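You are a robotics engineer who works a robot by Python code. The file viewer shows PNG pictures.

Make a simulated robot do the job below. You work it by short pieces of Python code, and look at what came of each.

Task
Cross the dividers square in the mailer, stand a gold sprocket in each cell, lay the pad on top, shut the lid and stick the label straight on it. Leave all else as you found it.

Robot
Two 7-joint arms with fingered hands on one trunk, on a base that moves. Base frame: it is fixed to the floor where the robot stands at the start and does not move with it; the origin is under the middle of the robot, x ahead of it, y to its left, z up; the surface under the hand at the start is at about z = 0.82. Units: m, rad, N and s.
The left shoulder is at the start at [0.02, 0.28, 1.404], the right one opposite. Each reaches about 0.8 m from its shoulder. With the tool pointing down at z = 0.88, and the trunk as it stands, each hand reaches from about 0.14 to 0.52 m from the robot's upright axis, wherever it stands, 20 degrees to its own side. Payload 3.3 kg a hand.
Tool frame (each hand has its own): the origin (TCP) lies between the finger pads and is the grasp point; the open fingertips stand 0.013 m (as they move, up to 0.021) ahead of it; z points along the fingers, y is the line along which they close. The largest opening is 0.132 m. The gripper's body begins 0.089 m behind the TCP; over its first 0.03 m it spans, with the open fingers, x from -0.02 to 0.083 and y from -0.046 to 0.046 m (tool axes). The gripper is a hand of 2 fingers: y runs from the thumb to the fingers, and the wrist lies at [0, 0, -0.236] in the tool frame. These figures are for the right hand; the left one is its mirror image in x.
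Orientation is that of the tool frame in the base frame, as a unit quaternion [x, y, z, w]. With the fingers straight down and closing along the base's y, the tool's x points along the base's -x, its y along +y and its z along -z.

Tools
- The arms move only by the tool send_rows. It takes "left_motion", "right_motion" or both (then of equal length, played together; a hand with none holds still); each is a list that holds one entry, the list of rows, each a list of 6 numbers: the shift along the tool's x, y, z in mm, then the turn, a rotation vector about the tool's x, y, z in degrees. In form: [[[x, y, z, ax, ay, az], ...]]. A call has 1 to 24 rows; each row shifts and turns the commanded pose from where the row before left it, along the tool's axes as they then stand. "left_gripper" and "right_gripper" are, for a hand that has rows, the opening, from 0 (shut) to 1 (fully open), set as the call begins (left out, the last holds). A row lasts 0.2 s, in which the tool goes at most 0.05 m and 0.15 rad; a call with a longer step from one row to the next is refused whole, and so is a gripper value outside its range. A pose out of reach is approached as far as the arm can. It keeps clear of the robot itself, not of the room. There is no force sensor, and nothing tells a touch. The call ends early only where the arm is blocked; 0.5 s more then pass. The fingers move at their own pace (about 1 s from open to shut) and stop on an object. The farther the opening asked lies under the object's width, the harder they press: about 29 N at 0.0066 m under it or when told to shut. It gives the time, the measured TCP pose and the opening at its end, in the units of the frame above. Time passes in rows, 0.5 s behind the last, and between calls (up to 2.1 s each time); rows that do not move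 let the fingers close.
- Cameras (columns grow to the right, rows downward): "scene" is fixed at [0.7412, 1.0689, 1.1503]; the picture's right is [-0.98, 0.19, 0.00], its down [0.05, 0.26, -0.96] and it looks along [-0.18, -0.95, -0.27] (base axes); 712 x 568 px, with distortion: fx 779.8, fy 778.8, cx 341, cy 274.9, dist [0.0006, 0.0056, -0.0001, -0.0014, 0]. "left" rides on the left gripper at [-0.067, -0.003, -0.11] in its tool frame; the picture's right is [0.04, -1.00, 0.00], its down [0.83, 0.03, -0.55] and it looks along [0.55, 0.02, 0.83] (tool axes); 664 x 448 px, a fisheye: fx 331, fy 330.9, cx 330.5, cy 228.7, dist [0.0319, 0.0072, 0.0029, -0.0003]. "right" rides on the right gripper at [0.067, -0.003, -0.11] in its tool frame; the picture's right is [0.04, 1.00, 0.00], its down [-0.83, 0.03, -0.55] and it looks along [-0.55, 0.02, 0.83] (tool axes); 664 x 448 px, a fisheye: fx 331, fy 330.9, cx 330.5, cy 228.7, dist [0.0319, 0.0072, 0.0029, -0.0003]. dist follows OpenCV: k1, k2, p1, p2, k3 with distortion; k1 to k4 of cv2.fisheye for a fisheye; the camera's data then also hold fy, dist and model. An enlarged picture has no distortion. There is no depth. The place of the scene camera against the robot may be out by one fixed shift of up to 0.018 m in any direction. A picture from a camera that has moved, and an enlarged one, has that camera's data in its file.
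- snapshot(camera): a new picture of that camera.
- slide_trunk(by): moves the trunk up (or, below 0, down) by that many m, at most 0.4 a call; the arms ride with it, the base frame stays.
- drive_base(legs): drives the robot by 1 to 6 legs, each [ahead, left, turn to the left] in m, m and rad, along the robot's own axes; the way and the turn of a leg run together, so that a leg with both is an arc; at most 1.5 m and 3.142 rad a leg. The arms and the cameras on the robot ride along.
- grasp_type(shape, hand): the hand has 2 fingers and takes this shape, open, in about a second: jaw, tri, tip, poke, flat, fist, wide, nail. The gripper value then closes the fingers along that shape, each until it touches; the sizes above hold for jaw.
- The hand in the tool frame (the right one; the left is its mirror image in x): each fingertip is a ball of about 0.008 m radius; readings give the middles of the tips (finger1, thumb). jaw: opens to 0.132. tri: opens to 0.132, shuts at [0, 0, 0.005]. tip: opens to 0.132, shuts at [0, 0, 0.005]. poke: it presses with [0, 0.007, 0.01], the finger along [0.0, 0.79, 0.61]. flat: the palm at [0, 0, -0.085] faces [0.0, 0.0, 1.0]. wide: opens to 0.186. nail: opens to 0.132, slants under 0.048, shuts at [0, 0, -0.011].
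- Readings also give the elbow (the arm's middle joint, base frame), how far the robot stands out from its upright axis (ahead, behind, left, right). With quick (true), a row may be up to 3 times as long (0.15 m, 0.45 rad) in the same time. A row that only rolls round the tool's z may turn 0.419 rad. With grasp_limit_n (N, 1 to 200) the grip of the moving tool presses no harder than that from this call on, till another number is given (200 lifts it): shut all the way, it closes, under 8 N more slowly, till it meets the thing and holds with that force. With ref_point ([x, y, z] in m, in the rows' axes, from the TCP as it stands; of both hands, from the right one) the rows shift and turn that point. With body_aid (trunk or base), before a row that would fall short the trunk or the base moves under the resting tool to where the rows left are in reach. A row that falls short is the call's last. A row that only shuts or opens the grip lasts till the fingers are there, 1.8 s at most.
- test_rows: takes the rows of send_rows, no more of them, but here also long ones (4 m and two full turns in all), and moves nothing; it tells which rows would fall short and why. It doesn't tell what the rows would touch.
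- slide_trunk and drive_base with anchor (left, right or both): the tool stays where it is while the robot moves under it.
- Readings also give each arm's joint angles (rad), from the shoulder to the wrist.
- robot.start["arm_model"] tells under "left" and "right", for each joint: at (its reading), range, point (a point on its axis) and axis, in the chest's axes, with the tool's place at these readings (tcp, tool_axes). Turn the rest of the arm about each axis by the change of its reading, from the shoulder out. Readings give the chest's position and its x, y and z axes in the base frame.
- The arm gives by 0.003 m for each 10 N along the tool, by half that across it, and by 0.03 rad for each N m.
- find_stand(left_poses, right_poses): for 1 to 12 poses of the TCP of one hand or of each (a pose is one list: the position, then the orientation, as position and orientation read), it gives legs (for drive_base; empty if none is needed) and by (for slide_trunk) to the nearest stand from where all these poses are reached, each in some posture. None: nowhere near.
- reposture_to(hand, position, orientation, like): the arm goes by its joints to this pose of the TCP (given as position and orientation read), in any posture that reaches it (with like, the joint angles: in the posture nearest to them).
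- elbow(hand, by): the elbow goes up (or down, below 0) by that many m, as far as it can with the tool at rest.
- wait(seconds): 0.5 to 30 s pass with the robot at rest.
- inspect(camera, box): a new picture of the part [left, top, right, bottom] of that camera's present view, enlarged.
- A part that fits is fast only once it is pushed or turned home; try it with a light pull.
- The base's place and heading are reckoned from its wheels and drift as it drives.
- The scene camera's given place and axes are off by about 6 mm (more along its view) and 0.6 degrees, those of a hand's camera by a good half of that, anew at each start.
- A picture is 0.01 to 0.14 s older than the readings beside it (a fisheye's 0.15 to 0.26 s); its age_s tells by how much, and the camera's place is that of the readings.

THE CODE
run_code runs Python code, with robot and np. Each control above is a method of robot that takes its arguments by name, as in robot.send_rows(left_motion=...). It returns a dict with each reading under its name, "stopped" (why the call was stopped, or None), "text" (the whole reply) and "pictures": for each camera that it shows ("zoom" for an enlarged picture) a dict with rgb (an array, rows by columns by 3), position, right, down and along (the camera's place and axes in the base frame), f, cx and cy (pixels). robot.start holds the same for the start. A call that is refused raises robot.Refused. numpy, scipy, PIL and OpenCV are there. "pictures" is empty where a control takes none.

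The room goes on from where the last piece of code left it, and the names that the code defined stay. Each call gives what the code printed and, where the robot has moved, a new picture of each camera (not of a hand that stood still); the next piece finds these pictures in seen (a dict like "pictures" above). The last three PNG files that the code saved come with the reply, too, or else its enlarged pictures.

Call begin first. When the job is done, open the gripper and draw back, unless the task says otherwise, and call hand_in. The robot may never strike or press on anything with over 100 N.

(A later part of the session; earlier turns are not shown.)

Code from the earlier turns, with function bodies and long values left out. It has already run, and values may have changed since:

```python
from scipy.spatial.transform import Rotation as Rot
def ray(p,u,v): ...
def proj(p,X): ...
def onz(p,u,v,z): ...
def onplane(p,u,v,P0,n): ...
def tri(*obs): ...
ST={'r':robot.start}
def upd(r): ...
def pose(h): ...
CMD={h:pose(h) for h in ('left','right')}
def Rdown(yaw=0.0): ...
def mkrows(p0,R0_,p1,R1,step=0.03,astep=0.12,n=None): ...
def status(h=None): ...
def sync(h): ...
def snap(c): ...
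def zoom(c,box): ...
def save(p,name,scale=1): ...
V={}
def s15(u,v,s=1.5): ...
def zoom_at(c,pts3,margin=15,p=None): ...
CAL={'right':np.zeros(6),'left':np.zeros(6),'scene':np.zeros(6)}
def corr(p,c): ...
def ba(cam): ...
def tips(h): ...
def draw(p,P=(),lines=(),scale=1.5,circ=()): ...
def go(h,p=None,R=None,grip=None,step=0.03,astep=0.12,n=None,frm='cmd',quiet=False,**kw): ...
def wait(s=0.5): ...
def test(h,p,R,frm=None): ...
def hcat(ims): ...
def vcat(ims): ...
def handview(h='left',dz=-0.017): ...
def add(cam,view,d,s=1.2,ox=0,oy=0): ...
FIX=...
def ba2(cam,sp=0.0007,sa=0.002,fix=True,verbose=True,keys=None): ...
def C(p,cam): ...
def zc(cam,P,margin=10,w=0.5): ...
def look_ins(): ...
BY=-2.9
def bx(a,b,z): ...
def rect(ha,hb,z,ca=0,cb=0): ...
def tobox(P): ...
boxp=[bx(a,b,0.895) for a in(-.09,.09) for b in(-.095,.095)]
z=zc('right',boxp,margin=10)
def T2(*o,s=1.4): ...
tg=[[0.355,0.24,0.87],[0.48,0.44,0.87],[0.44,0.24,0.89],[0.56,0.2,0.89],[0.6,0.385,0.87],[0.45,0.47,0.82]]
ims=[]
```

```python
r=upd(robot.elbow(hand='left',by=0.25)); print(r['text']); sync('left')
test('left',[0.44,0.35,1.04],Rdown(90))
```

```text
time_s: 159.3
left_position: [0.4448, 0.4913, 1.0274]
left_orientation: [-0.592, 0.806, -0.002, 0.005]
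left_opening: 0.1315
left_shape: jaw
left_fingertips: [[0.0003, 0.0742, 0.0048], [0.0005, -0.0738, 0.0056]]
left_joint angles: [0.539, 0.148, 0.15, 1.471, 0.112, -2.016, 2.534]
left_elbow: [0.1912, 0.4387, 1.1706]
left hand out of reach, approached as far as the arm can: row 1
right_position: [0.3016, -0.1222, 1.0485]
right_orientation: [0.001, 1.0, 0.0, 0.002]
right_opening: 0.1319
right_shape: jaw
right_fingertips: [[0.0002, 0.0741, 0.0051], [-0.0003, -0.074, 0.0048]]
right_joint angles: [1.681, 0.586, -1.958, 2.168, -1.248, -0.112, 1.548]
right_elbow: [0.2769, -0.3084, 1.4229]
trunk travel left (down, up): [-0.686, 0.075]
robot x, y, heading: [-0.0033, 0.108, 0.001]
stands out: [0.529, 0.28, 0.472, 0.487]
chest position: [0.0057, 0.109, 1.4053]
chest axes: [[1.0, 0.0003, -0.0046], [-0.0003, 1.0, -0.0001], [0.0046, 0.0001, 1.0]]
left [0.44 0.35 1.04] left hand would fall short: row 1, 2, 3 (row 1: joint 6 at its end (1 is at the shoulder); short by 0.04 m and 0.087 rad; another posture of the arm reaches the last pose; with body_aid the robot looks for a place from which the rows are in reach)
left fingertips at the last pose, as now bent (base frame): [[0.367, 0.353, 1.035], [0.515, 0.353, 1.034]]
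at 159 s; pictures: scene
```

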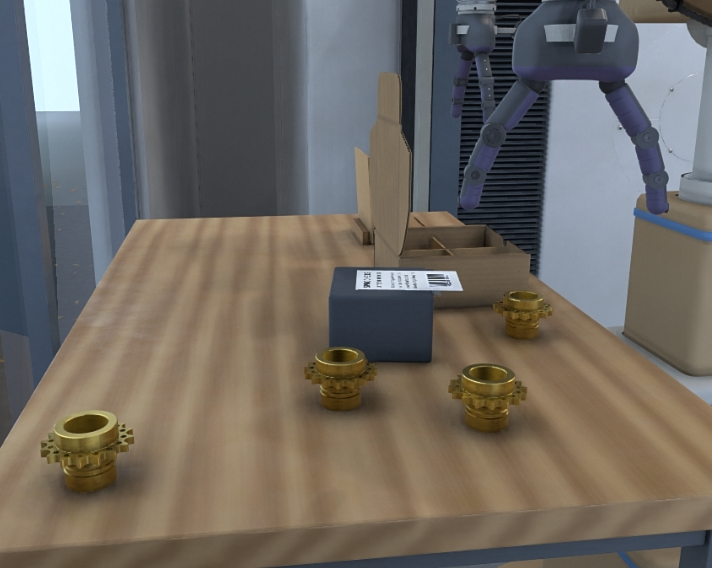

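```python
go('left',[0.45,0.56,1.03],Rdown(75))
r=upd(robot.reposture_to(hand='left',position=[0.38,0.55,1.07],orientation=list(Rdown(90).as_quat()),like=[1.773,0.95,-2.18,1.7,-1.096,0.042,-0.688])); print(r['text']); sync('left')
test('left',[0.44,0.35,1.04],Rdown(90))
```

```text
left p [0.4513 0.5646 1.029 ] err mm [ 1.3  4.6 -1. ] aerr [-0.5  0.2 -0.1] open 0.1315 t 160.4 stopped None
time_s: 165.5
left_position: [0.3796, 0.5502, 1.0697]
left_orientation: [0.709, -0.705, 0.0, 0.003]
left_opening: 0.1315
left_shape: jaw
left_fingertips: [[0.0003, 0.0742, 0.0048], [0.0005, -0.0738, 0.0056]]
left_joint angles: [1.731, 1.0, -2.032, 1.593, -1.243, 0.08, -0.979]
left_elbow: [0.1981, 0.6222, 1.4389]
right_position: [0.3015, -0.1214, 1.0487]
right_orientation: [0.001, 1.0, 0.0, 0.002]
right_opening: 0.1319
right_shape: jaw
right_fingertips: [[0.0002, 0.0741, 0.0051], [-0.0003, -0.074, 0.0048]]
right_joint angles: [1.609, 0.585, -1.95, 2.128, -1.246, -0.166, 1.511]
right_elbow: [0.2785, -0.3102, 1.4244]
trunk travel left (down, up): [-0.686, 0.075]
robot x, y, heading: [-0.0033, 0.108, 0.001]
stands out: [0.465, 0.28, 0.583, 0.485]
chest position: [0.0053, 0.1108, 1.4226]
chest axes: [[1.0, 0.0003, -0.0041], [-0.0003, 1.0, -0.0009], [0.0041, 0.0009, 1.0]]
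left [0.44 0.35 1.04] every row is in reach
at 166 s; pictures: scene, left
```

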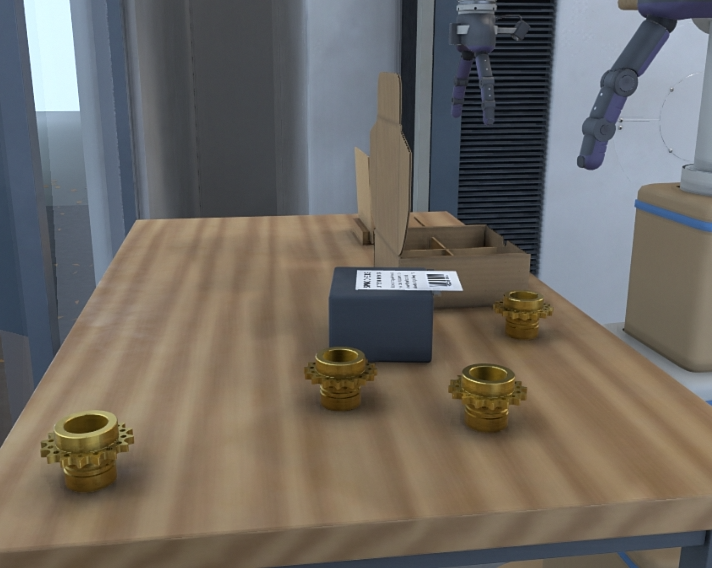

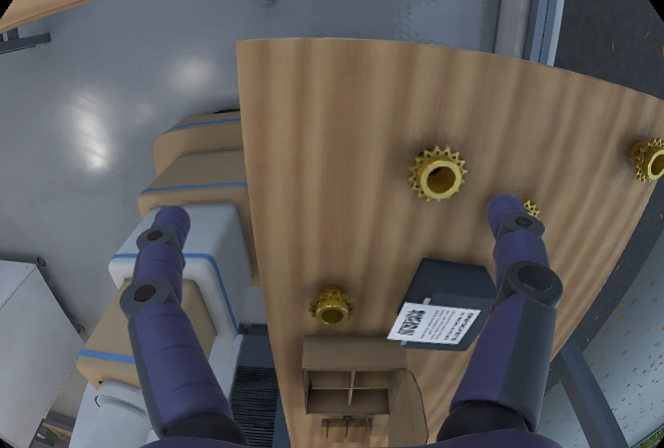

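```python
ims=[]
for nm,yaw,P in (('l1',90,[0.44,0.35,1.04]),('l2',5,[0.47,0.34,1.04]),('l3',175,[0.40,0.34,1.04]),('l4',250,[0.42,0.33,1.04])):
    if nm=='l3': go('left',[0.44,0.35,1.04],Rdown(90),astep=0.145,quiet=True)
    go('left',P,Rdown(yaw),astep=0.145); wait(1.0)
    V[nm]=zoom_at('left',tg,margin=20); ims.append(draw(V[nm],scale=1.2))
hcat(ims[:2]).save('a.png'); hcat(ims[2:]).save('b.png')
```

```text
left p [0.439  0.3492 1.0394] err mm [-1.  -0.8 -0.6] aerr [ 0.2 -0.  -0.2] open 0.1315 t 168.3 stopped None
left p [0.4707 0.3401 1.0404] err mm [0.7 0.1 0.4] aerr [ 0.1  0.  -0.2] open 0.1315 t 172.5 stopped None
left p [0.3999 0.3404 1.0393] err mm [-0.1  0.4 -0.7] aerr [ 0.1 -0.2  0.1] open 0.1315 t 179.1 stopped None
left p [0.4185 0.3301 1.0387] err mm [-1.5  0.1 -1.3] aerr [ 0.4 -0.3 -0.1] open 0.1315 t 182.5 stopped None
at 183 s; pictures: scene, left, a.png, b.png
```

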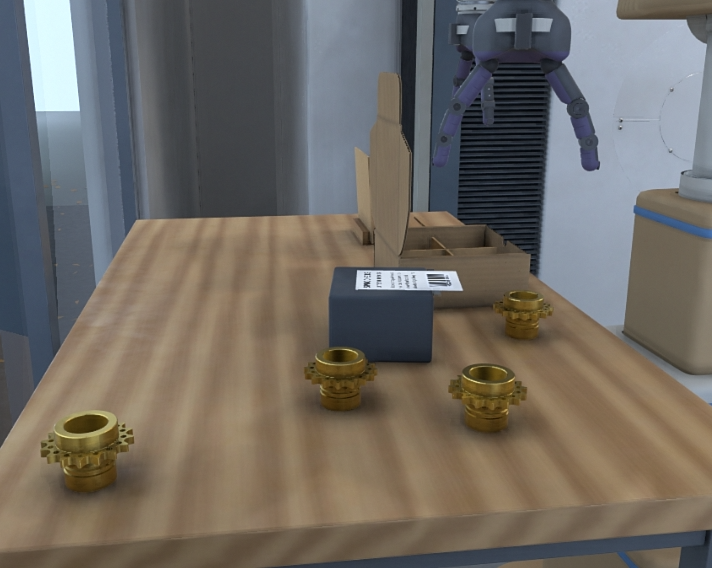

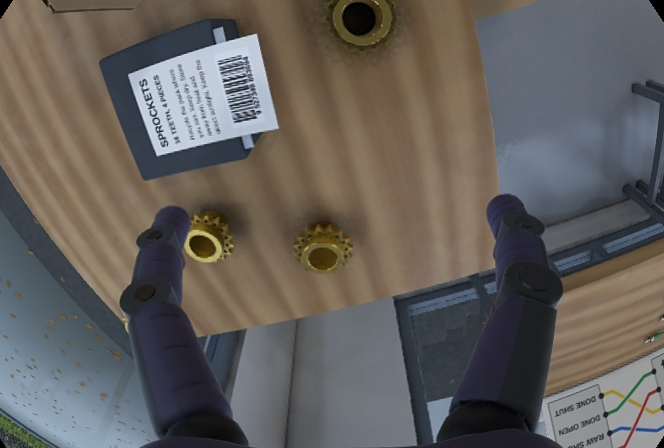

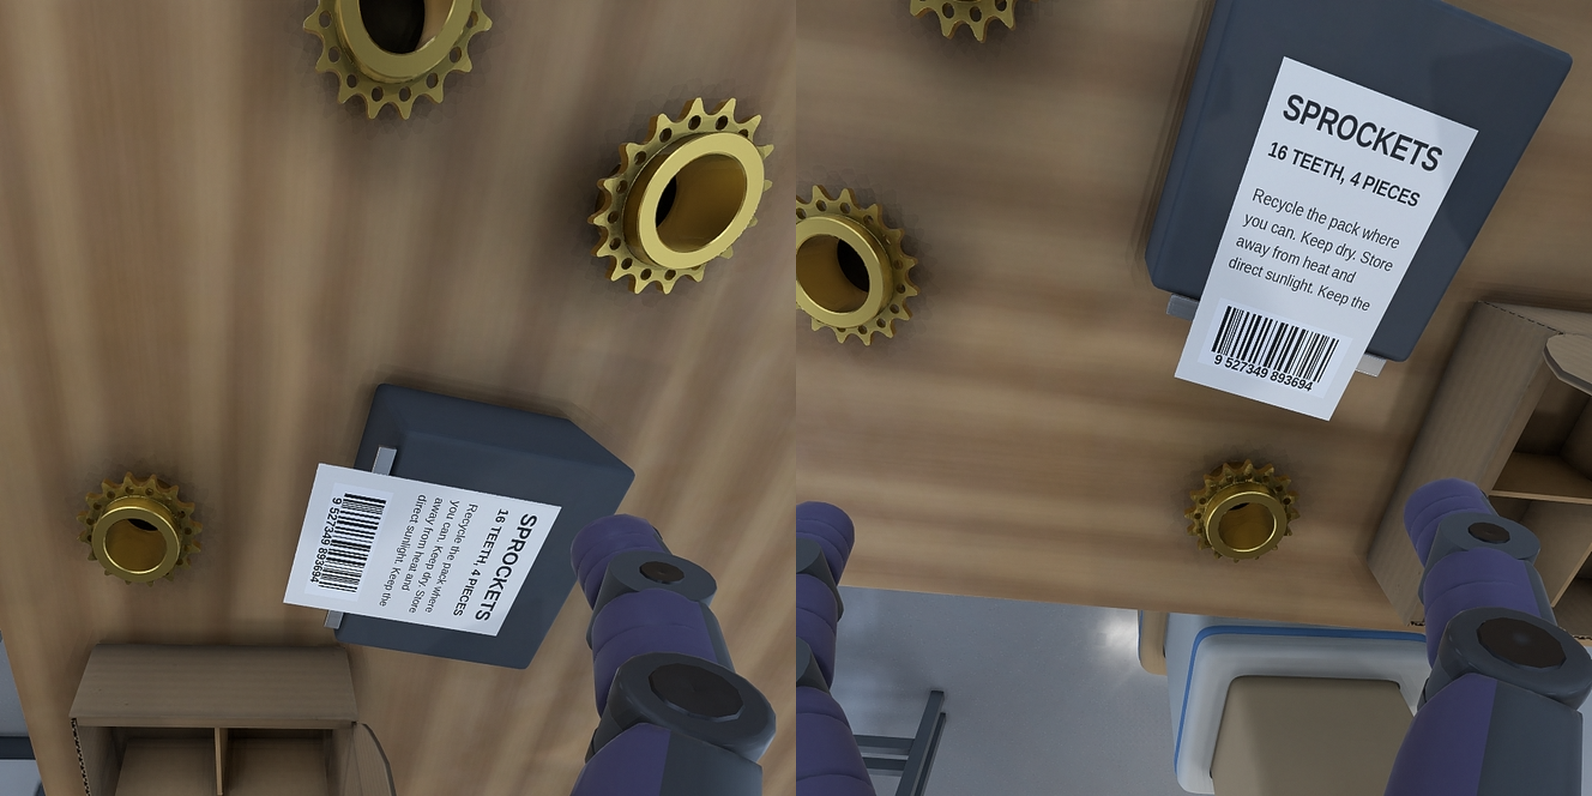

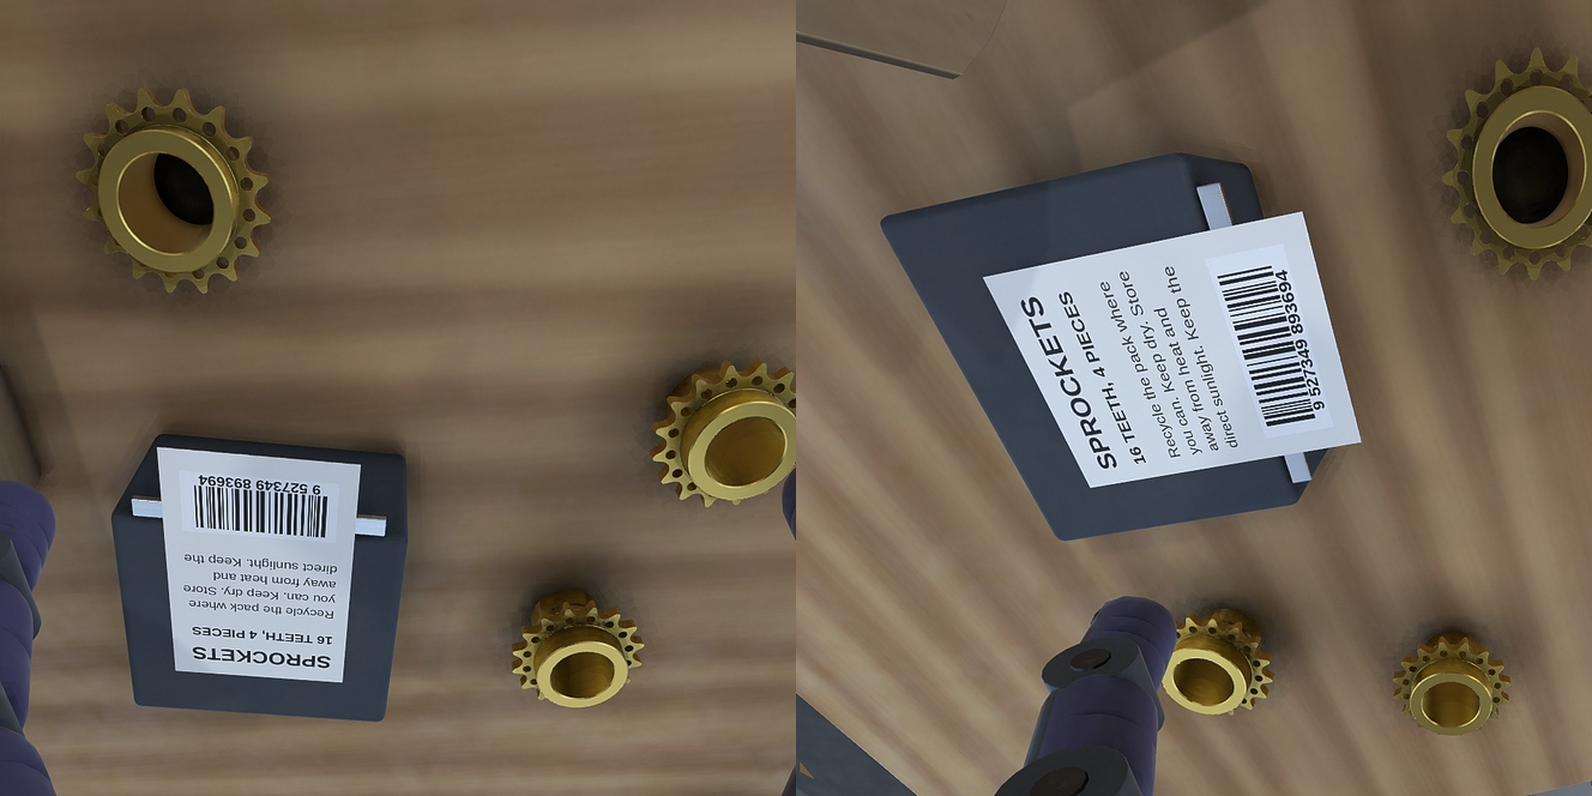

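```python
add('left','l1',{'LBL':(319,463),'LBR':(284,602),'LTL':(561,505),'LTR':(498,635),'sa':(135,541),'sc':(702,200),'bar+':(381,447)})
add('left','l2',{'LTL':(1284,56),'LTR':(1478,130),'LBL':(1175,378),'LBR':(1330,420),'sa':(1247,524),'sb':(834,273),'bar+':(1167,307)},ox=796)
add('left','l3',{'LBR':(158,447),'LBL':(361,464),'LTR':(175,670),'LTL':(342,683),'sa':(165,203),'sb':(746,450),'sc':(582,674),'bar+':(386,519)})
add('left','l4',{'LTR':(983,277),'LTL':(1090,488),'LBR':(1303,211),'LBL':(1361,442),'sa':(1536,168),'sb':(1450,703),'sc':(1204,680),'bar+':(1311,478)},ox=796)
c,XL=ba2('left',fix=False)
go('left',[0.40,0.34,1.04],Rdown(180),grip=0.1,astep=0.145); wait(0.5)
T=tips('left'); zt=zoom_at('left',T,margin=38)
draw(corr(zt,c),T,circ=[(X_,0.008) for X_ in T],scale=1.0).save('a.png')
```

```text
cal mm [-2.4823 -1.698  -5.0202] deg [-0.0862 -0.1189 -0.0821] sd [1.0947 3.3228 6.4476 0.1846 0.2397 0.3098] cost 14.773192576926196
[[-0.73  0.2  -0.11 -0.06 -0.06 -0.04]
 [ 0.06 -0.01 -0.29  0.03  0.   -0.01]
 [ 0.71 -0.08  1.03  0.01  0.05  0.03]
 [-0.16 -0.19 -0.27  0.01 -0.01  0.01]]
LBL [0.4625 0.316  0.8969]
LBR [0.4456 0.242  0.896 ]
LTL [0.5739 0.2902 0.8963]
LTR [0.5568 0.2161 0.8959]
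sa [0.3684 0.2606 0.864 ]
sc [0.6139 0.406  0.8653]
bar+ [0.4902 0.3218 0.8928]
sb [0.4933 0.4732 0.8649]
left p [0.3986 0.3402 1.0389] err mm [-1.4  0.2 -1.1] aerr [ 0.1 -0.1 -0.3] open 0.0153 t 185.8 stopped None
at 186 s; pictures: scene, left, a.png
```

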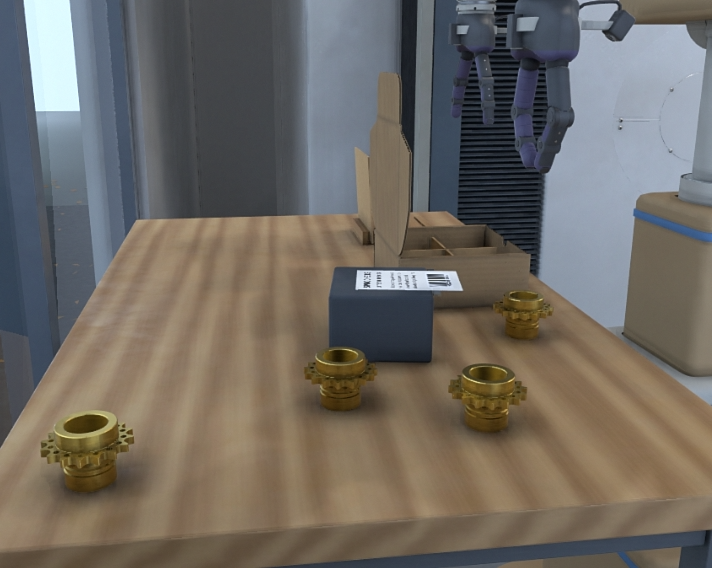

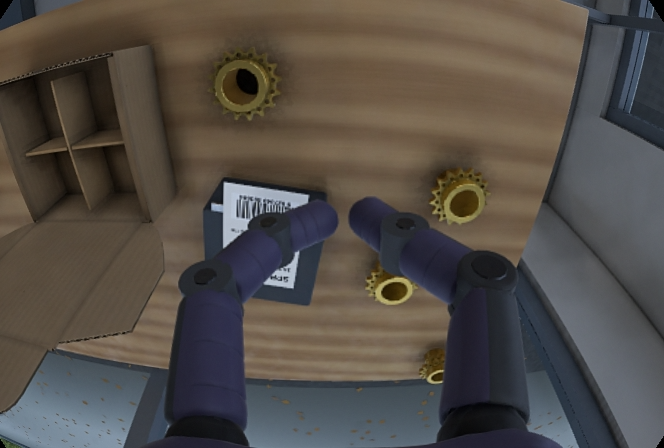

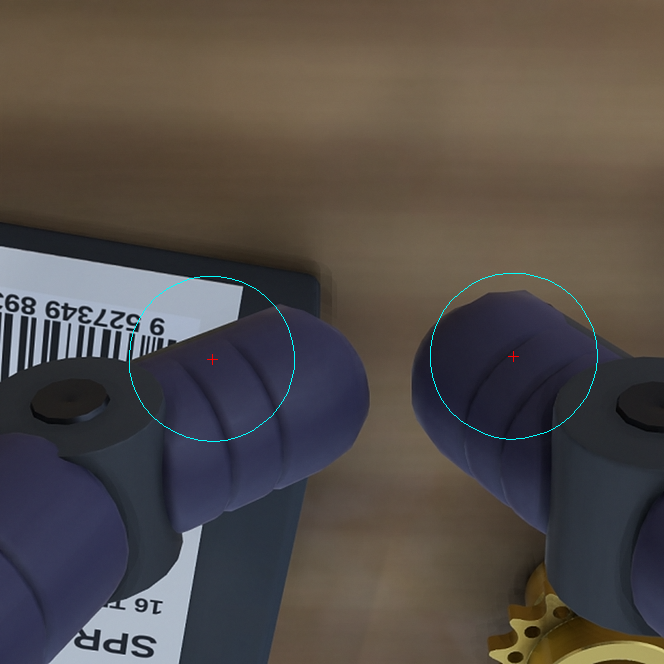

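```python
print(ST['r']['left_opening'],ST['r']['left_fingertips'])
wait(1.0); print(ST['r']['left_opening'],ST['r']['left_fingertips'])
ims=[]; LT=[]
for g in (None,0.3,0.1):
    if g is not None: go('left',grip=g,n=3,quiet=True); wait(1.0)
    T=tips('left'); zt=zoom_at('left',T,margin=30); LT.append((zt,T)); print(ST['r']['left_opening'],ST['r']['left_fingertips'])
    ims.append(draw(corr(zt,c),T,circ=[(X_,0.008) for X_ in T],scale=0.8))
hcat(ims).save('a.png')
```

```text
0.0127 [[0.0001, 0.0145, 0.0052], [0.0006, -0.0146, 0.0048]]
0.0136 [[0.0004, 0.0145, 0.005], [0.0006, -0.0146, 0.0048]]
0.0136 [[0.0004, 0.0145, 0.005], [0.0006, -0.0146, 0.0048]]
0.0393 [[0.0002, 0.027, 0.0052], [0.0003, -0.0284, 0.005]]
0.0126 [[-0.0004, 0.0129, 0.0049], [0.0004, -0.0146, 0.0055]]
at 192 s; pictures: scene, a.png
```

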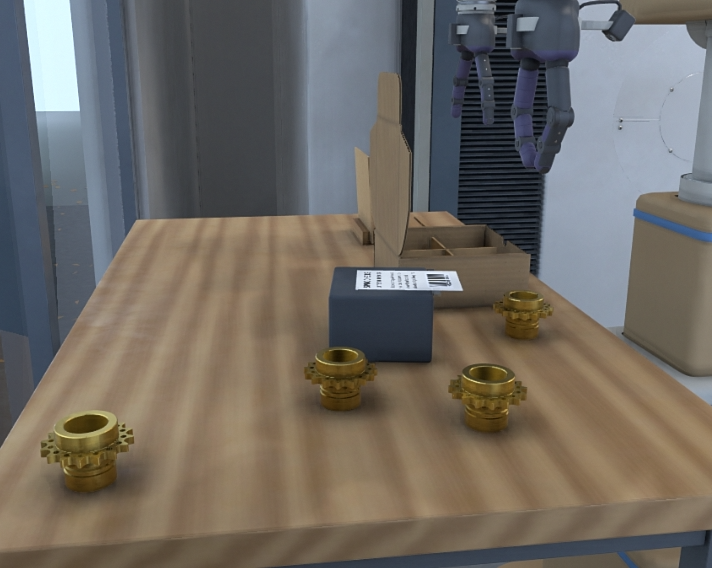

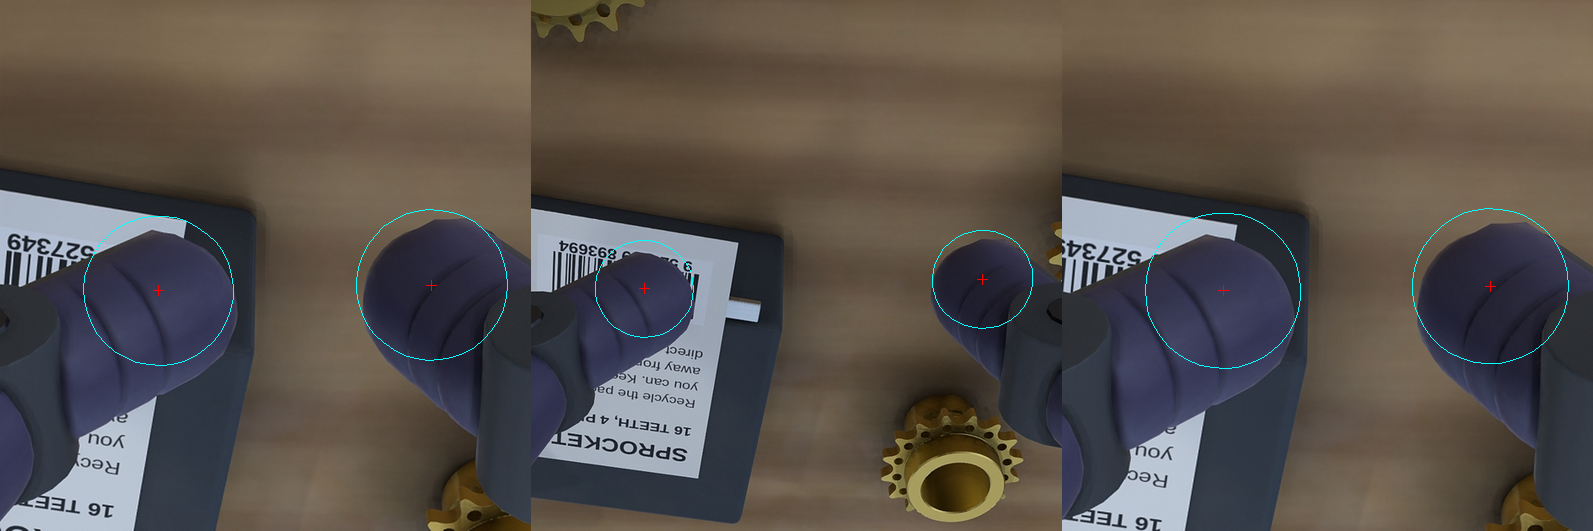

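```python
FIX['left']=[(LT[0][0],LT[0][1][0],s15(160,309,0.8)),(LT[0][0],LT[0][1][1],s15(436,298,0.8))]
print([proj(corr(LT[0][0],c),t)*0.8 for t in LT[0][1]])
c,XL=ba2('left'); CAL['left']=c
p=C(V['l3'],'left'); zt_=XL['sa'][2]
for n,uv in dict(hubL=(99,197),hubR=(231,207),boreL=(116,200),boreR=(214,206)).items(): print(n,np.linalg.norm(onz(p,*s15(*uv,1.2),zt_)-XL['sa']))
for uv in ((76,177),(271,216),(143,87),(204,293)): print('tooth',np.linalg.norm((onz(p,*s15(*uv,1.2),zt_-0.011)-XL['sa'])[:2]))
zs=zoom('scene',[430,345,548,440]); draw(zs,scale=1.3).save('a.png')
zs2=zoom('scene',[20,395,160,505]); draw(zs2,scale=1.3).save('b.png')
```

```text
[array([159.044 , 290.9994]), array([431.4475, 285.1972])]
cal mm [-2.7392 -3.3789 -3.2462] deg [-0.0796 -0.1015 -0.0396] sd [0.6536 0.6173 2.8177 0.1848 0.2106 0.2966] cost 15.214840446733435
[[-0.62  0.22 -0.09 -0.07 -0.05 -0.04]
 [ 0.13 -0.04 -0.3   0.03  0.01 -0.01]
 [ 0.79 -0.09  1.03  0.01  0.05  0.03]
 [-0.07 -0.15 -0.28  0.   -0.01  0.01]]
LBL [0.4626 0.3159 0.8933]
LBR [0.4456 0.2416 0.8924]
LTL [0.5745 0.29   0.8927]
LTR [0.5573 0.2154 0.8923]
sa [0.368  0.2603 0.8603]
sc [0.6149 0.4063 0.8614]
bar+ [0.4904 0.3217 0.8892]
sb [0.4937 0.4738 0.8612]
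hubL 0.02476442943869338
hubR 0.021302381535479427
boreL 0.018943756207973884
boreR 0.015326051687032107
tooth 0.03608894364336903
tooth 0.034072235058191645
tooth 0.035294744775851615
tooth 0.0348826953007774
at 192 s; pictures: a.png, b.png
```

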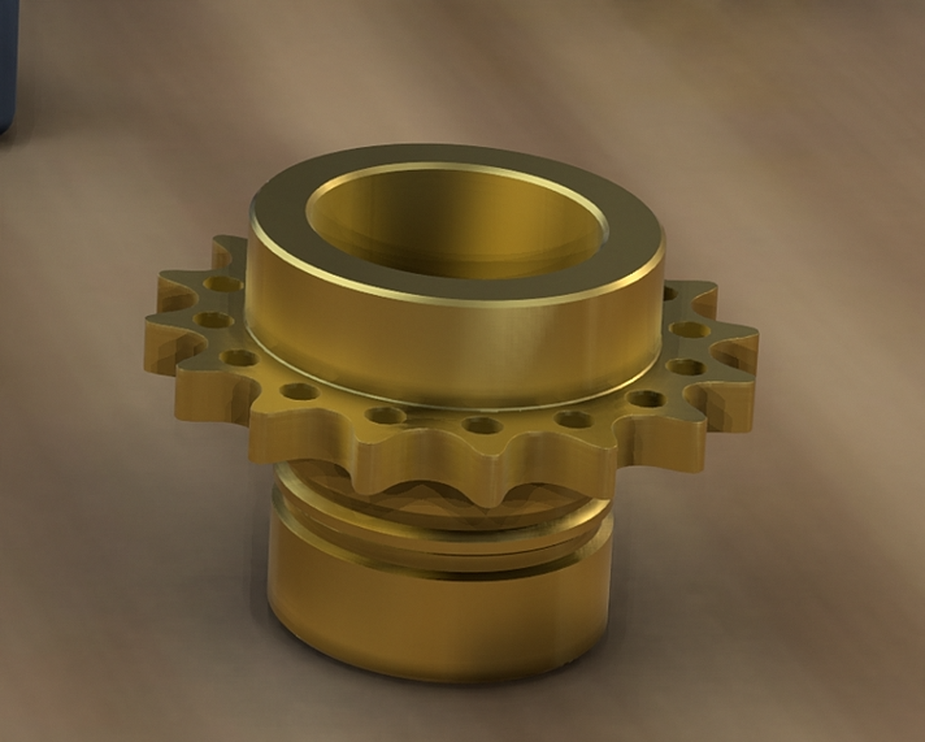

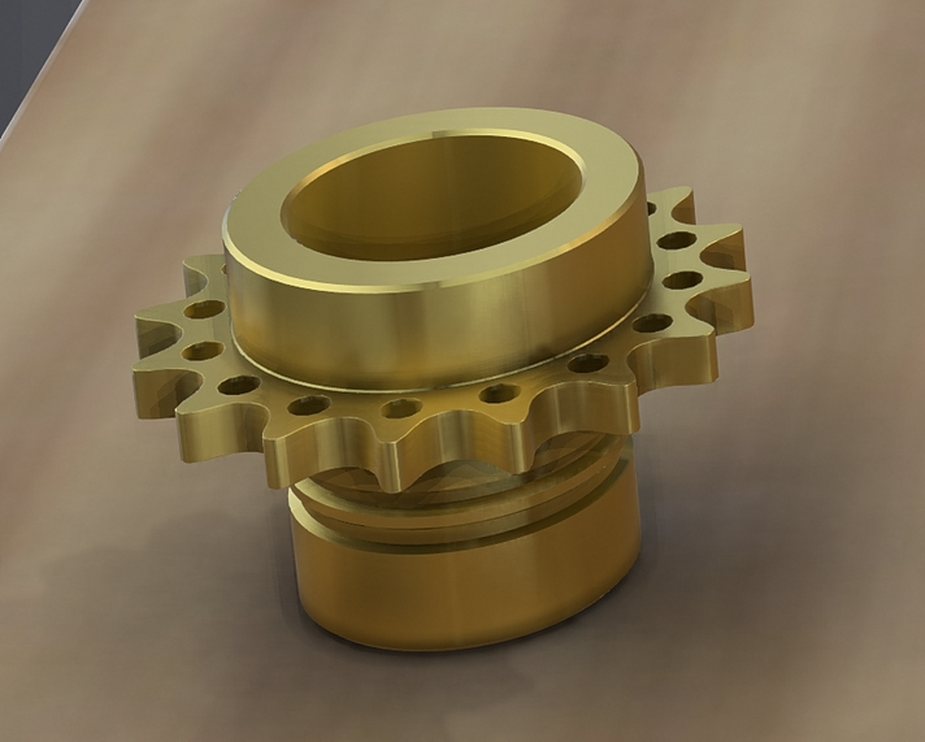

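```python
wait(0.5)
pl=C(snap('left'),'left')
def Rh(yaw,tilt):
    # left hand: tilt>0 leans the wrist toward the camera's side (about the closing axis)
    R=Rdown(yaw); camdir=-R.apply([1,0,0]); ax=np.cross([0,0,1],camdir)
    return Rot.from_rotvec(ax*np.radians(tilt))*R
print(Rh(180,30).apply([0,0,1]))
def fingerpts(extra=0.):
    th=[(-31.3,0),(-41,20.5),(-56.5,49),(-30,92)]; fi=[(31.3,0),(44.5,17),(53.5,49),(30,92)]; P=[]
    for F in (th,fi):
        for (a,b),(r0,r1) in zip(zip(F[:-1],F[1:]),((8,9),(9,10.5),(10.5,10.5))):
            for t in np.linspace(0,1,8):
                y=a[0]+(b[0]-a[0])*t; P.append([0,y+np.sign(y)*extra,-(a[1]+(b[1]-a[1])*t),r0+(r1-r0)*t])
    for y in (-24,0,24): P.append([0,y,-115,24])
    P.append([0,0,-200,48]); P.append([0,0,-245,60]); P.append([-70,0,-115,24])
    return np.array(P)
def boxdist(Q,lo,hi): return np.linalg.norm(np.maximum(np.maximum(np.array(lo)-Q,Q-np.array(hi)),0),axis=1)
def clear(cell,yaw,tilt,off=40,extra=2.5,zt=866.5):
    P=fingerpts(extra); Q=Rh(yaw,tilt).apply(P[:,:3])+[2.5+cell[0]*off,1.7+cell[1]*off,zt]
    obs={'A':([1,-73,819],[4,77,875.5]),'B':([-72,0.2,819],[78,3.2,875.5]),'w+':([-87,85,819],[87,94,888.5]),'w-':([-87,-94,819],[87,-84.5,888.5]),'front':([-87,-90,819],[-83.5,90,888.5]),'lid':([84,-140,819],[88,140,1150])}
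    return {k:round(float((boxdist(Q,*b)-P[:,3]).min()),1) for k,b in obs.items()}
for cell in ((1,1),(1,-1),(-1,1),(-1,-1)):
    for y0 in (135,225):
        best=max(((min(clear(cell,y,t).values()),y,t) for y in range(y0-20,y0+21,2) for t in range(0,41,5)))
        print(cell,best,clear(cell,best[1],best[2]))
print('d',onz(pl,433,370,0.862))
for nm,P in (('a',[0.368,0.26,0.862]),('b',[0.494,0.474,0.862]),('c',[0.615,0.406,0.862]),('d',[0.835,0.51,0.862])):
    for t in (0,20,30):
        print(nm,t,robot.find_stand(left_poses=[P+list(Rh(190,t).as_quat())])['text'].replace('\n',' '))
```

```text
[ 0.5   -0.    -0.866]
(1, 1) (-2.5, 135, 15) {'A': -2.4, 'B': 1.7, 'w+': -2.5, 'w-': 86.5, 'front': 69.4, 'lid': -1.8}
(1, 1) (-1.8, 227, 15) {'A': -0.7, 'B': -1.8, 'w+': 7.6, 'w-': 65.8, 'front': 67.9, 'lid': -1.3}
(1, -1) (-1.3, 139, 10) {'A': -0.1, 'B': -0.7, 'w+': 67.3, 'w-': 2.9, 'front': 74.6, 'lid': -1.3}
(1, -1) (-1.3, 227, 15) {'A': -0.7, 'B': 5.5, 'w+': 85.2, 'w-': -1.3, 'front': 67.9, 'lid': -1.3}
(-1, 1) (0.7, 133, 0) {'A': 1.5, 'B': 0.7, 'w+': 3.1, 'w-': 81.4, 'front': 1.2, 'lid': 61.5}
(-1, 1) (-0.2, 225, 0) {'A': -0.2, 'B': -0.2, 'w+': 2.1, 'w-': 80.1, 'front': 4.4, 'lid': 61.5}
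(-1, -1) (2.3, 135, 0) {'A': 2.4, 'B': 2.4, 'w+': 75.4, 'w-': 2.5, 'front': 2.3, 'lid': 61.5}
(-1, -1) (0.7, 223, 0) {'A': 0.7, 'B': 1.5, 'w+': 74.1, 'w-': 1.3, 'front': 5.4, 'lid': 61.5}
d [0.807  0.4888 0.862 ]
a 0 legs: [] by: -0.1
a 20 legs: [] by: 0.0
a 30 legs: [] by: 0.0
b 0 legs: [[0.075, 0.075, 0.0]] by: -0.1
b 20 legs: [] by: -0.2
b 30 legs: [] by: -0.1
c 0 legs: [[0.15, 0.0, 0.0]] by: -0.3
c 20 legs: [[0.075, 0.0, 0.0]] by: -0.2
c 30 legs: [[0.075, 0.0, 0.0]] by: -0.2
d 0 legs: [[0.15, 0.15, 0.0], [0.0, 0.0, -1.047]] by: -0.3
d 20 legs: [[0.15, 0.075, 0.0], [0.0, 0.0, -0.524]] by: -0.3
d 30 legs: [[0.15, 0.0, 0.0], [0.0, 0.0, -0.524]] by: -0.3
at 192 s; pictures: scene
```

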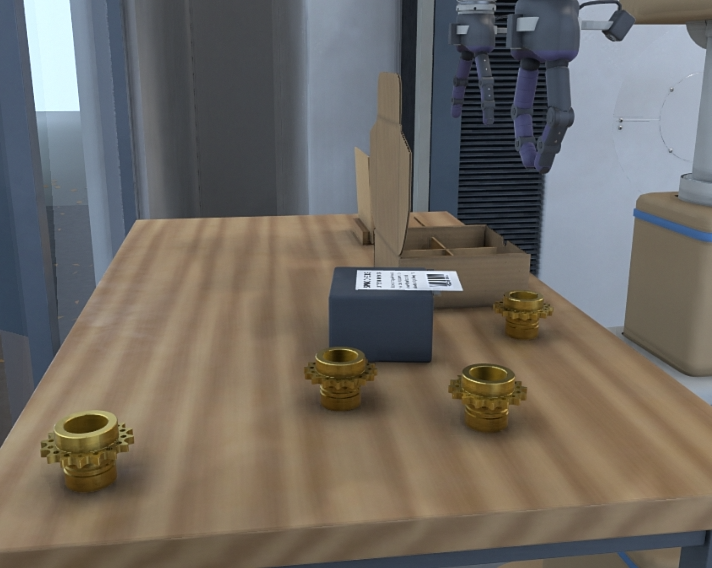

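```python
go('left',[0.36,0.42,1.04],Rdown(90),grip=0.55,astep=0.145); wait(0.5)
V['t1']=C(snap('left'),'left'); save(V['t1'],'a.png',1.6)
V['t2']=snap('scene')
go('left',[0.36,0.42,1.04],Rdown(45),astep=0.145); wait(0.5)
V['t3']=C(snap('left'),'left'); save(V['t3'],'b.png',1.6)
```

```text
left p [0.3605 0.4203 1.0398] err mm [ 0.5  0.3 -0.2] aerr [-0.  -0.2 -0.3] open 0.0724 t 195.5 stopped None
left p [0.3603 0.42   1.0403] err mm [0.3 0.  0.3] aerr [ 0.1  0.  -0.3] open 0.0724 t 197.6 stopped None
at 198 s; pictures: scene, left, a.png, b.png
```

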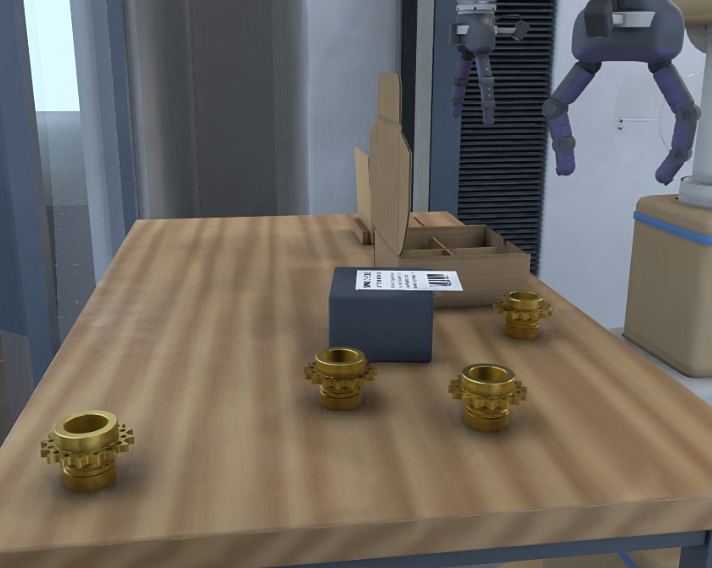

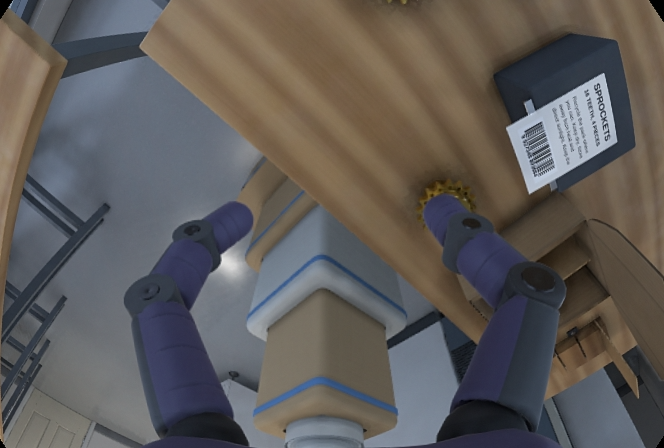

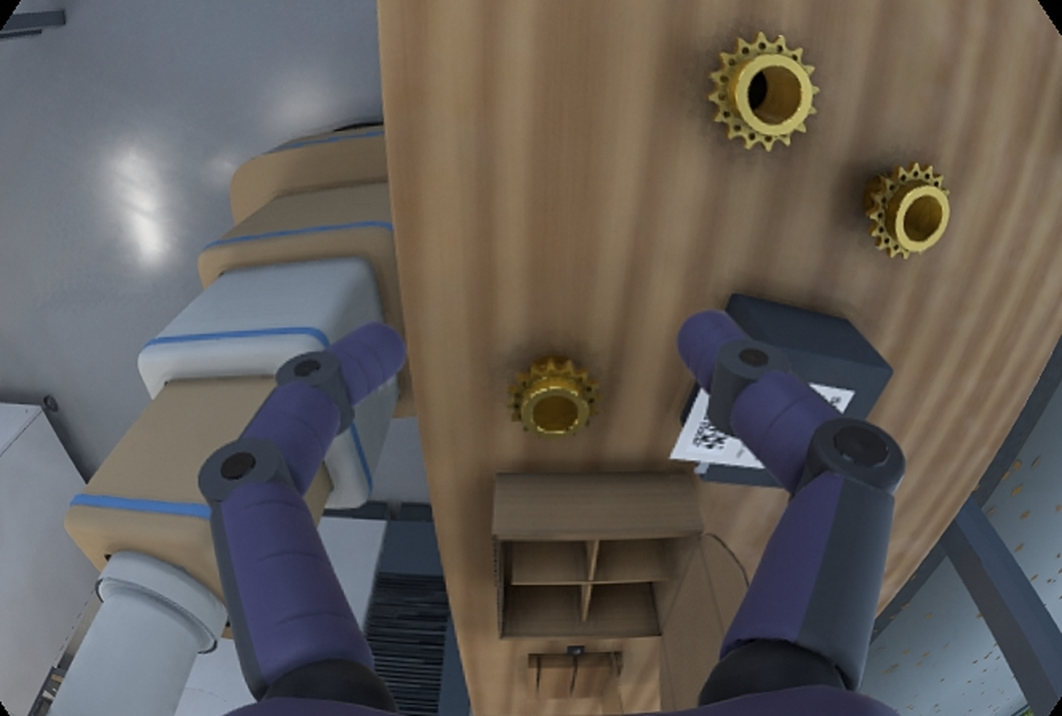

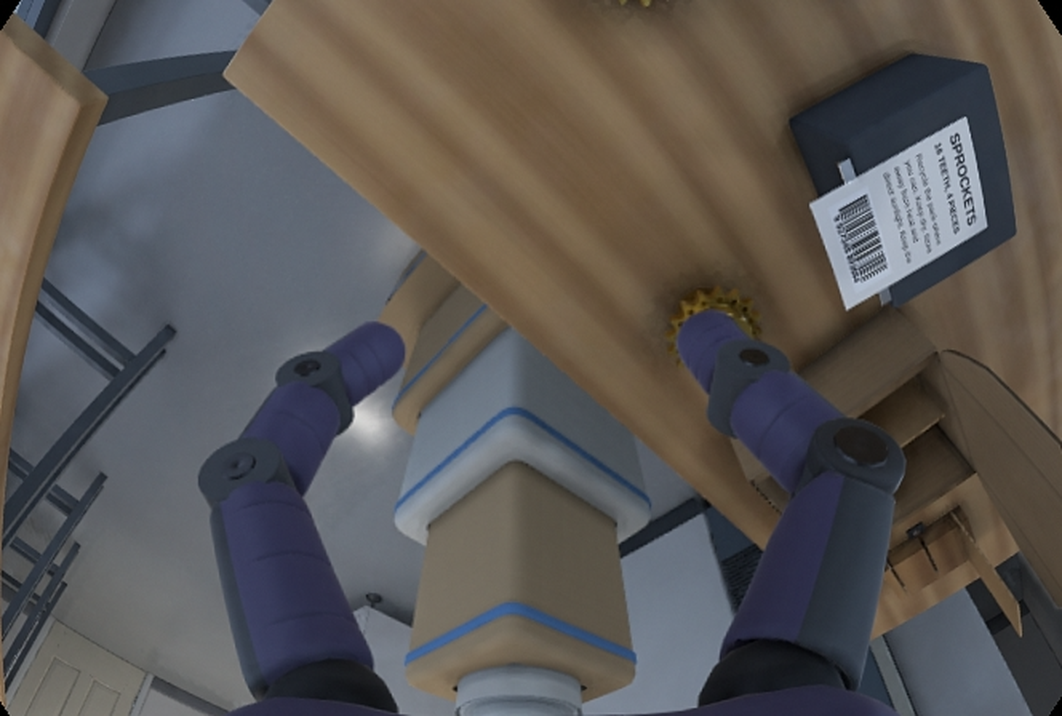

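```python
p=V['t3']
for nm,uvs in (('tan',((510,608),(636,660),(405,662))),('gray',((512,410),(650,502),(397,507)))):
    best=min((abs((onz(p,*s15(*uvs[0],1.6),zz)[1]+onz(p,*s15(*uvs[1],1.6),zz)[1])/2-0.108),zz) for zz in np.arange(0.4,1.05,0.002))
    print(nm,[onz(p,*s15(*uv,1.6),best[1]) for uv in uvs])
print('edge',[onz(p,*s15(*uv,1.6),0.815) for uv in ((224,74),(512,327),(764,549),(105,98))])
go('left',[0.40,0.42,1.02],Rdown(135),astep=0.145)
for cell in ((-1,-1),(-1,1),(1,1),(1,-1)):
    P=bx(0.0025+0.04*cell[0],0.0017+0.04*cell[1],0.87); t=0 if cell[0]<0 else 10
    q=list(Rh(135+BY,t).as_quat())
    print(cell,robot.find_stand(left_poses=[list(P)+q,list(P+[0,0,0.09])+q])['text'].replace('\n',' '))
test('left',[0.368,0.26,0.86],Rdown(135))
```

```text
tan [array([0.0885, 0.197 , 0.902 ]), array([0.0897, 0.0205, 0.902 ]), array([-0.0858,  0.1969,  0.902 ])]
gray [array([0.12  , 0.2303, 0.674 ]), array([ 0.1258, -0.0135,  0.674 ]), array([-0.1173,  0.2329,  0.674 ])]
edge [array([0.2803, 0.6186, 0.815 ]), array([0.2635, 0.3519, 0.815 ]), array([ 0.244 , -0.0404,  0.815 ]), array([0.2109, 0.6985, 0.815 ])]
left p [0.4002 0.4204 1.0184] err mm [ 0.2  0.4 -1.6] aerr [ 0.1  0.1 -0.2] open 0.0724 t 200.8 stopped None
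(-1, -1) legs: [[0.075, -0.075, 0.0]] by: -0.1
(-1, 1) legs: [] by: -0.2
(1, 1) legs: [[0.0, 0.0, -0.262]] by: -0.1
(1, -1) legs: [[0.075, -0.075, 0.0]] by: -0.1
left [0.368 0.26  0.86 ] every row is in reach
at 201 s; pictures: scene, left
```

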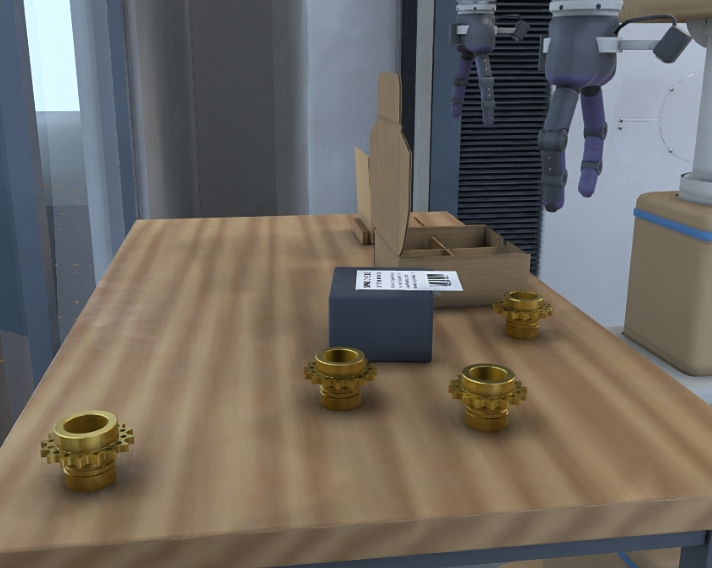

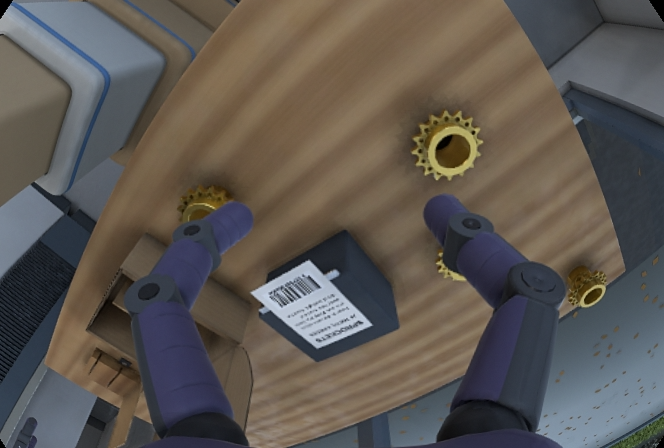

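```python
test('right',[0.15,-0.28,1.15],Rdown(0))
go('right',[0.15,-0.28,1.15],Rdown(0),grip=0.3)
r=upd(robot.drive_base(legs=[[0.07,-0.09,0]],anchor='left')); print(r['text'])
r=upd(robot.slide_trunk(by=-0.12,anchor='left')); print(r['text'])
sync('left'); sync('right')
for cell in ((-1,-1),(-1,1),(1,1),(1,-1)):
    P=bx(0.0025+0.04*cell[0],0.0017+0.04*cell[1],0.87); t=0 if cell[0]<0 else 10
    test('left',P+[0,0,0.09],Rh(135+BY,t)); test('left',P,Rh(135+BY,t))
test('left',[0.368,0.26,0.86],Rdown(135)); test('left',[0.494,0.474,0.86],Rdown(135)); test('left',[0.615,0.406,0.86],Rh(185,15))
```

```text
right [ 0.15 -0.28  1.15] right hand would fall short: row 3, 4, 5 (row 3: joint 4 at its end (1 is at the shoulder); short by 0.047 m and 0.0 rad; the last pose is in reach with the trunk moved by -0.2 m; with body_aid the robot looks for a place from which the rows are in reach)
right fingertips at the last pose, as now bent (base frame): [[0.149, -0.206, 1.143], [0.149, -0.354, 1.143]]
STOPPED/SHORT None
time_s: 202.5
left_position: [0.3998, 0.4206, 1.018]
left_orientation: [0.923, -0.386, 0.0, -0.002]
left_opening: 0.0724
left_shape: jaw
left_fingertips: [[0.0001, 0.0441, 0.0048], [0.0004, -0.0446, 0.0048]]
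left_joint angles: [1.613, 0.672, -1.988, 1.625, -1.176, 0.007, 0.155]
left_elbow: [0.2646, 0.5507, 1.3997]
right_position: [0.2382, -0.1882, 1.0908]
right_orientation: [0.001, 1.0, 0.003, -0.002]
right_opening: 0.0445
right_shape: jaw
right_fingertips: [[0.0001, 0.0292, 0.0057], [-0.0001, -0.0342, 0.0052]]
right_joint angles: [2.218, 0.668, -2.552, 2.522, -0.857, -0.096, 1.567]
right_elbow: [0.2223, -0.3388, 1.5295]
right hand out of reach, approached as far as the arm can: row 4 (row 4: joint 3, 4 at its end (1 is at the shoulder); short by 0.008 m and 0.0 rad)
right joints allow a turn about the tool's z of: [1.396, -4.538]
trunk travel left (down, up): [-0.686, 0.075]
robot x, y, heading: [-0.0033, 0.108, 0.001]
stands out: [0.46, 0.28, 0.515, 0.522]
chest position: [0.0051, 0.108, 1.404]
chest axes: [[1.0, 0.0002, -0.0044], [-0.0002, 1.0, 0.0003], [0.0044, -0.0003, 1.0]]
Traceback (most recent call last):
  File "code41", line 3, in <module>
    go('right',[0.15,-0.28,1.15],Rdown(0),grip=0.3)
    ~~^^^^^^^^^^^^^^^^^^^^^^^^^^^^^^^^^^^^^^^^^^^^^
  File "code12", line 15, in go
    print('STOPPED/SHORT',r['stopped']); print(r['text']); CMD[h]=pose(h); raise RuntimeError('short')
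                                                                           ^^^^^^^^^^^^^^^^^^^^^^^^^^^
RuntimeError: short
at 202 s; pictures: scene, right
```

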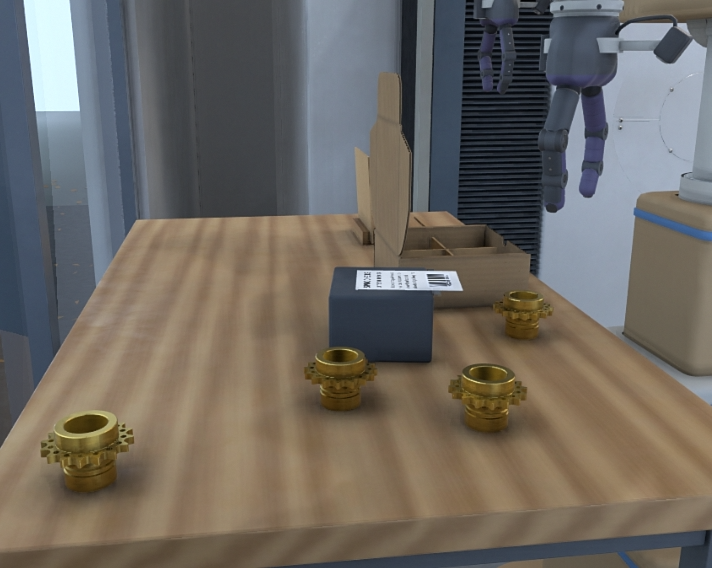

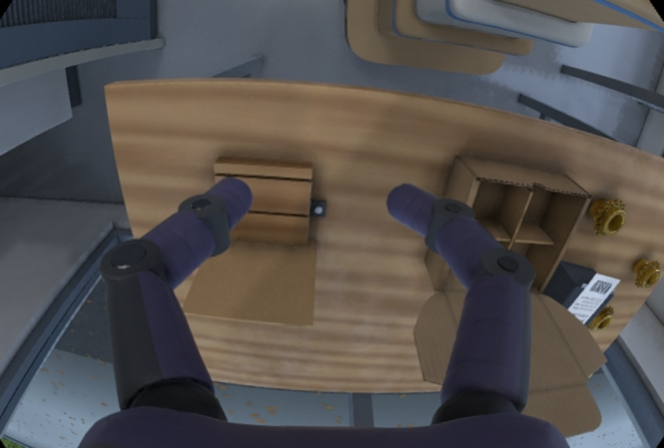

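```python
def go(h,p=None,R=None,grip=None,step=0.03,astep=0.12,n=None,frm='cmd',quiet=False,check=True,**kw):
    p0,R0_=CMD[h] if frm=='cmd' else pose(h)
    if p is None: p=p0
    if R is None: R=R0_
    p=np.asarray(p,float)
    if check and (np.linalg.norm(p-p0)>0.02 or (R*R0_.inv()).magnitude()>0.1):
        tr=mkrows(p0,R0_,p,R,step=0.04,astep=0.15)
        if len(tr)>24: tr=mkrows(p0,R0_,p,R,n=24)
        t=robot.test_rows(**{h+'_motion':[tr]})['text']
        if 'every row' not in t: print(t); raise RuntimeError('would fall short; nothing moved')
    rows=mkrows(p0,R0_,p,R,step,astep,n)
    r=None
    for i in range(0,len(rows),24):
        a={h+'_motion':[rows[i:i+24]]}
        if grip is not None and i==0: a[h+'_gripper']=float(grip)
        r=upd(robot.send_rows(**a,**kw))
        if r['stopped'] or 'short' in r['text'] or 'out of reach' in r['text']:
            print('STOPPED/SHORT',r['stopped']); print(r['text']); CMD[h]=pose(h); raise RuntimeError('short')
    CMD[h]=(p,R)
    if not quiet: status(h)
    return r
go('right',[0.23,-0.22,1.08],Rdown(0))
r=upd(robot.drive_base(legs=[[0.07,-0.09,0]],anchor='left')); print(r['stopped'],r['robot x, y, heading'])
r=upd(robot.slide_trunk(by=-0.10,anchor='left')); print(r['text'])
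sync('left'); sync('right')
for cell in ((-1,-1),(-1,1),(1,1),(1,-1)):
    P=bx(0.0025+0.04*cell[0],0.0017+0.04*cell[1],0.87); t=0 if cell[0]<0 else 10
    test('left',P+[0,0,0.09],Rh(135+BY,t)); test('left',P,Rh(135+BY,t))
test('left',[0.368,0.26,0.86],Rdown(135)); test('left',[0.494,0.474,0.86],Rdown(135)); test('left',[0.615,0.406,0.86],Rh(185,15))
```

```text
right p [ 0.2298 -0.2212  1.08  ] err mm [-0.2 -1.2  0. ] aerr [0.1 0.1 0. ] open 0.0394 t 203.4 stopped None
None [0.0653, 0.0182, 0.001]
time_s: 208.7
left_position: [0.3987, 0.4185, 1.0194]
left_orientation: [0.923, -0.386, 0.001, -0.001]
left_opening: 0.0724
left_shape: jaw
left_fingertips: [[0.0001, 0.0441, 0.0048], [0.0004, -0.0446, 0.0048]]
left_joint angles: [1.906, 1.098, -1.929, 2.002, -1.45, 0.103, 0.091]
left_elbow: [0.2372, 0.546, 1.3493]
right_position: [0.2979, -0.3105, 0.9797]
right_orientation: [0.001, 1.0, -0.002, 0.0]
right_opening: 0.0393
right_shape: jaw
right_fingertips: [[-0.0002, 0.0267, 0.0045], [0.0002, -0.0291, 0.0051]]
right_joint angles: [2.187, 0.845, -2.566, 2.519, -0.955, -0.15, 1.428]
right_elbow: [0.2704, -0.468, 1.4053]
trunk travel left (down, up): [-0.587, 0.174]
robot x, y, heading: [0.0652, 0.0183, 0.001]
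stands out: [0.39, 0.305, 0.598, 0.56]
chest position: [0.0741, 0.0195, 1.3072]
chest axes: [[1.0, -0.0006, -0.0089], [0.0005, 1.0, -0.0004], [0.0089, 0.0004, 1.0]]
left [0.3569 0.0244 0.96  ] every row is in reach
left [0.3569 0.0244 0.87  ] every row is in reach
left [0.361  0.1043 0.96  ] every row is in reach
left [0.361  0.1043 0.87  ] every row is in reach
left [0.4409 0.1003 0.96  ] every row is in reach
left [0.4409 0.1003 0.87  ] every row is in reach
left [0.4368 0.0204 0.96  ] every row is in reach
left [0.4368 0.0204 0.87  ] every row is in reach
left [0.368 0.26  0.86 ] every row is in reach
left [0.494 0.474 0.86 ] every row is in reach
left [0.615 0.406 0.86 ] every row is in reach
at 209 s; pictures: scene, right
```

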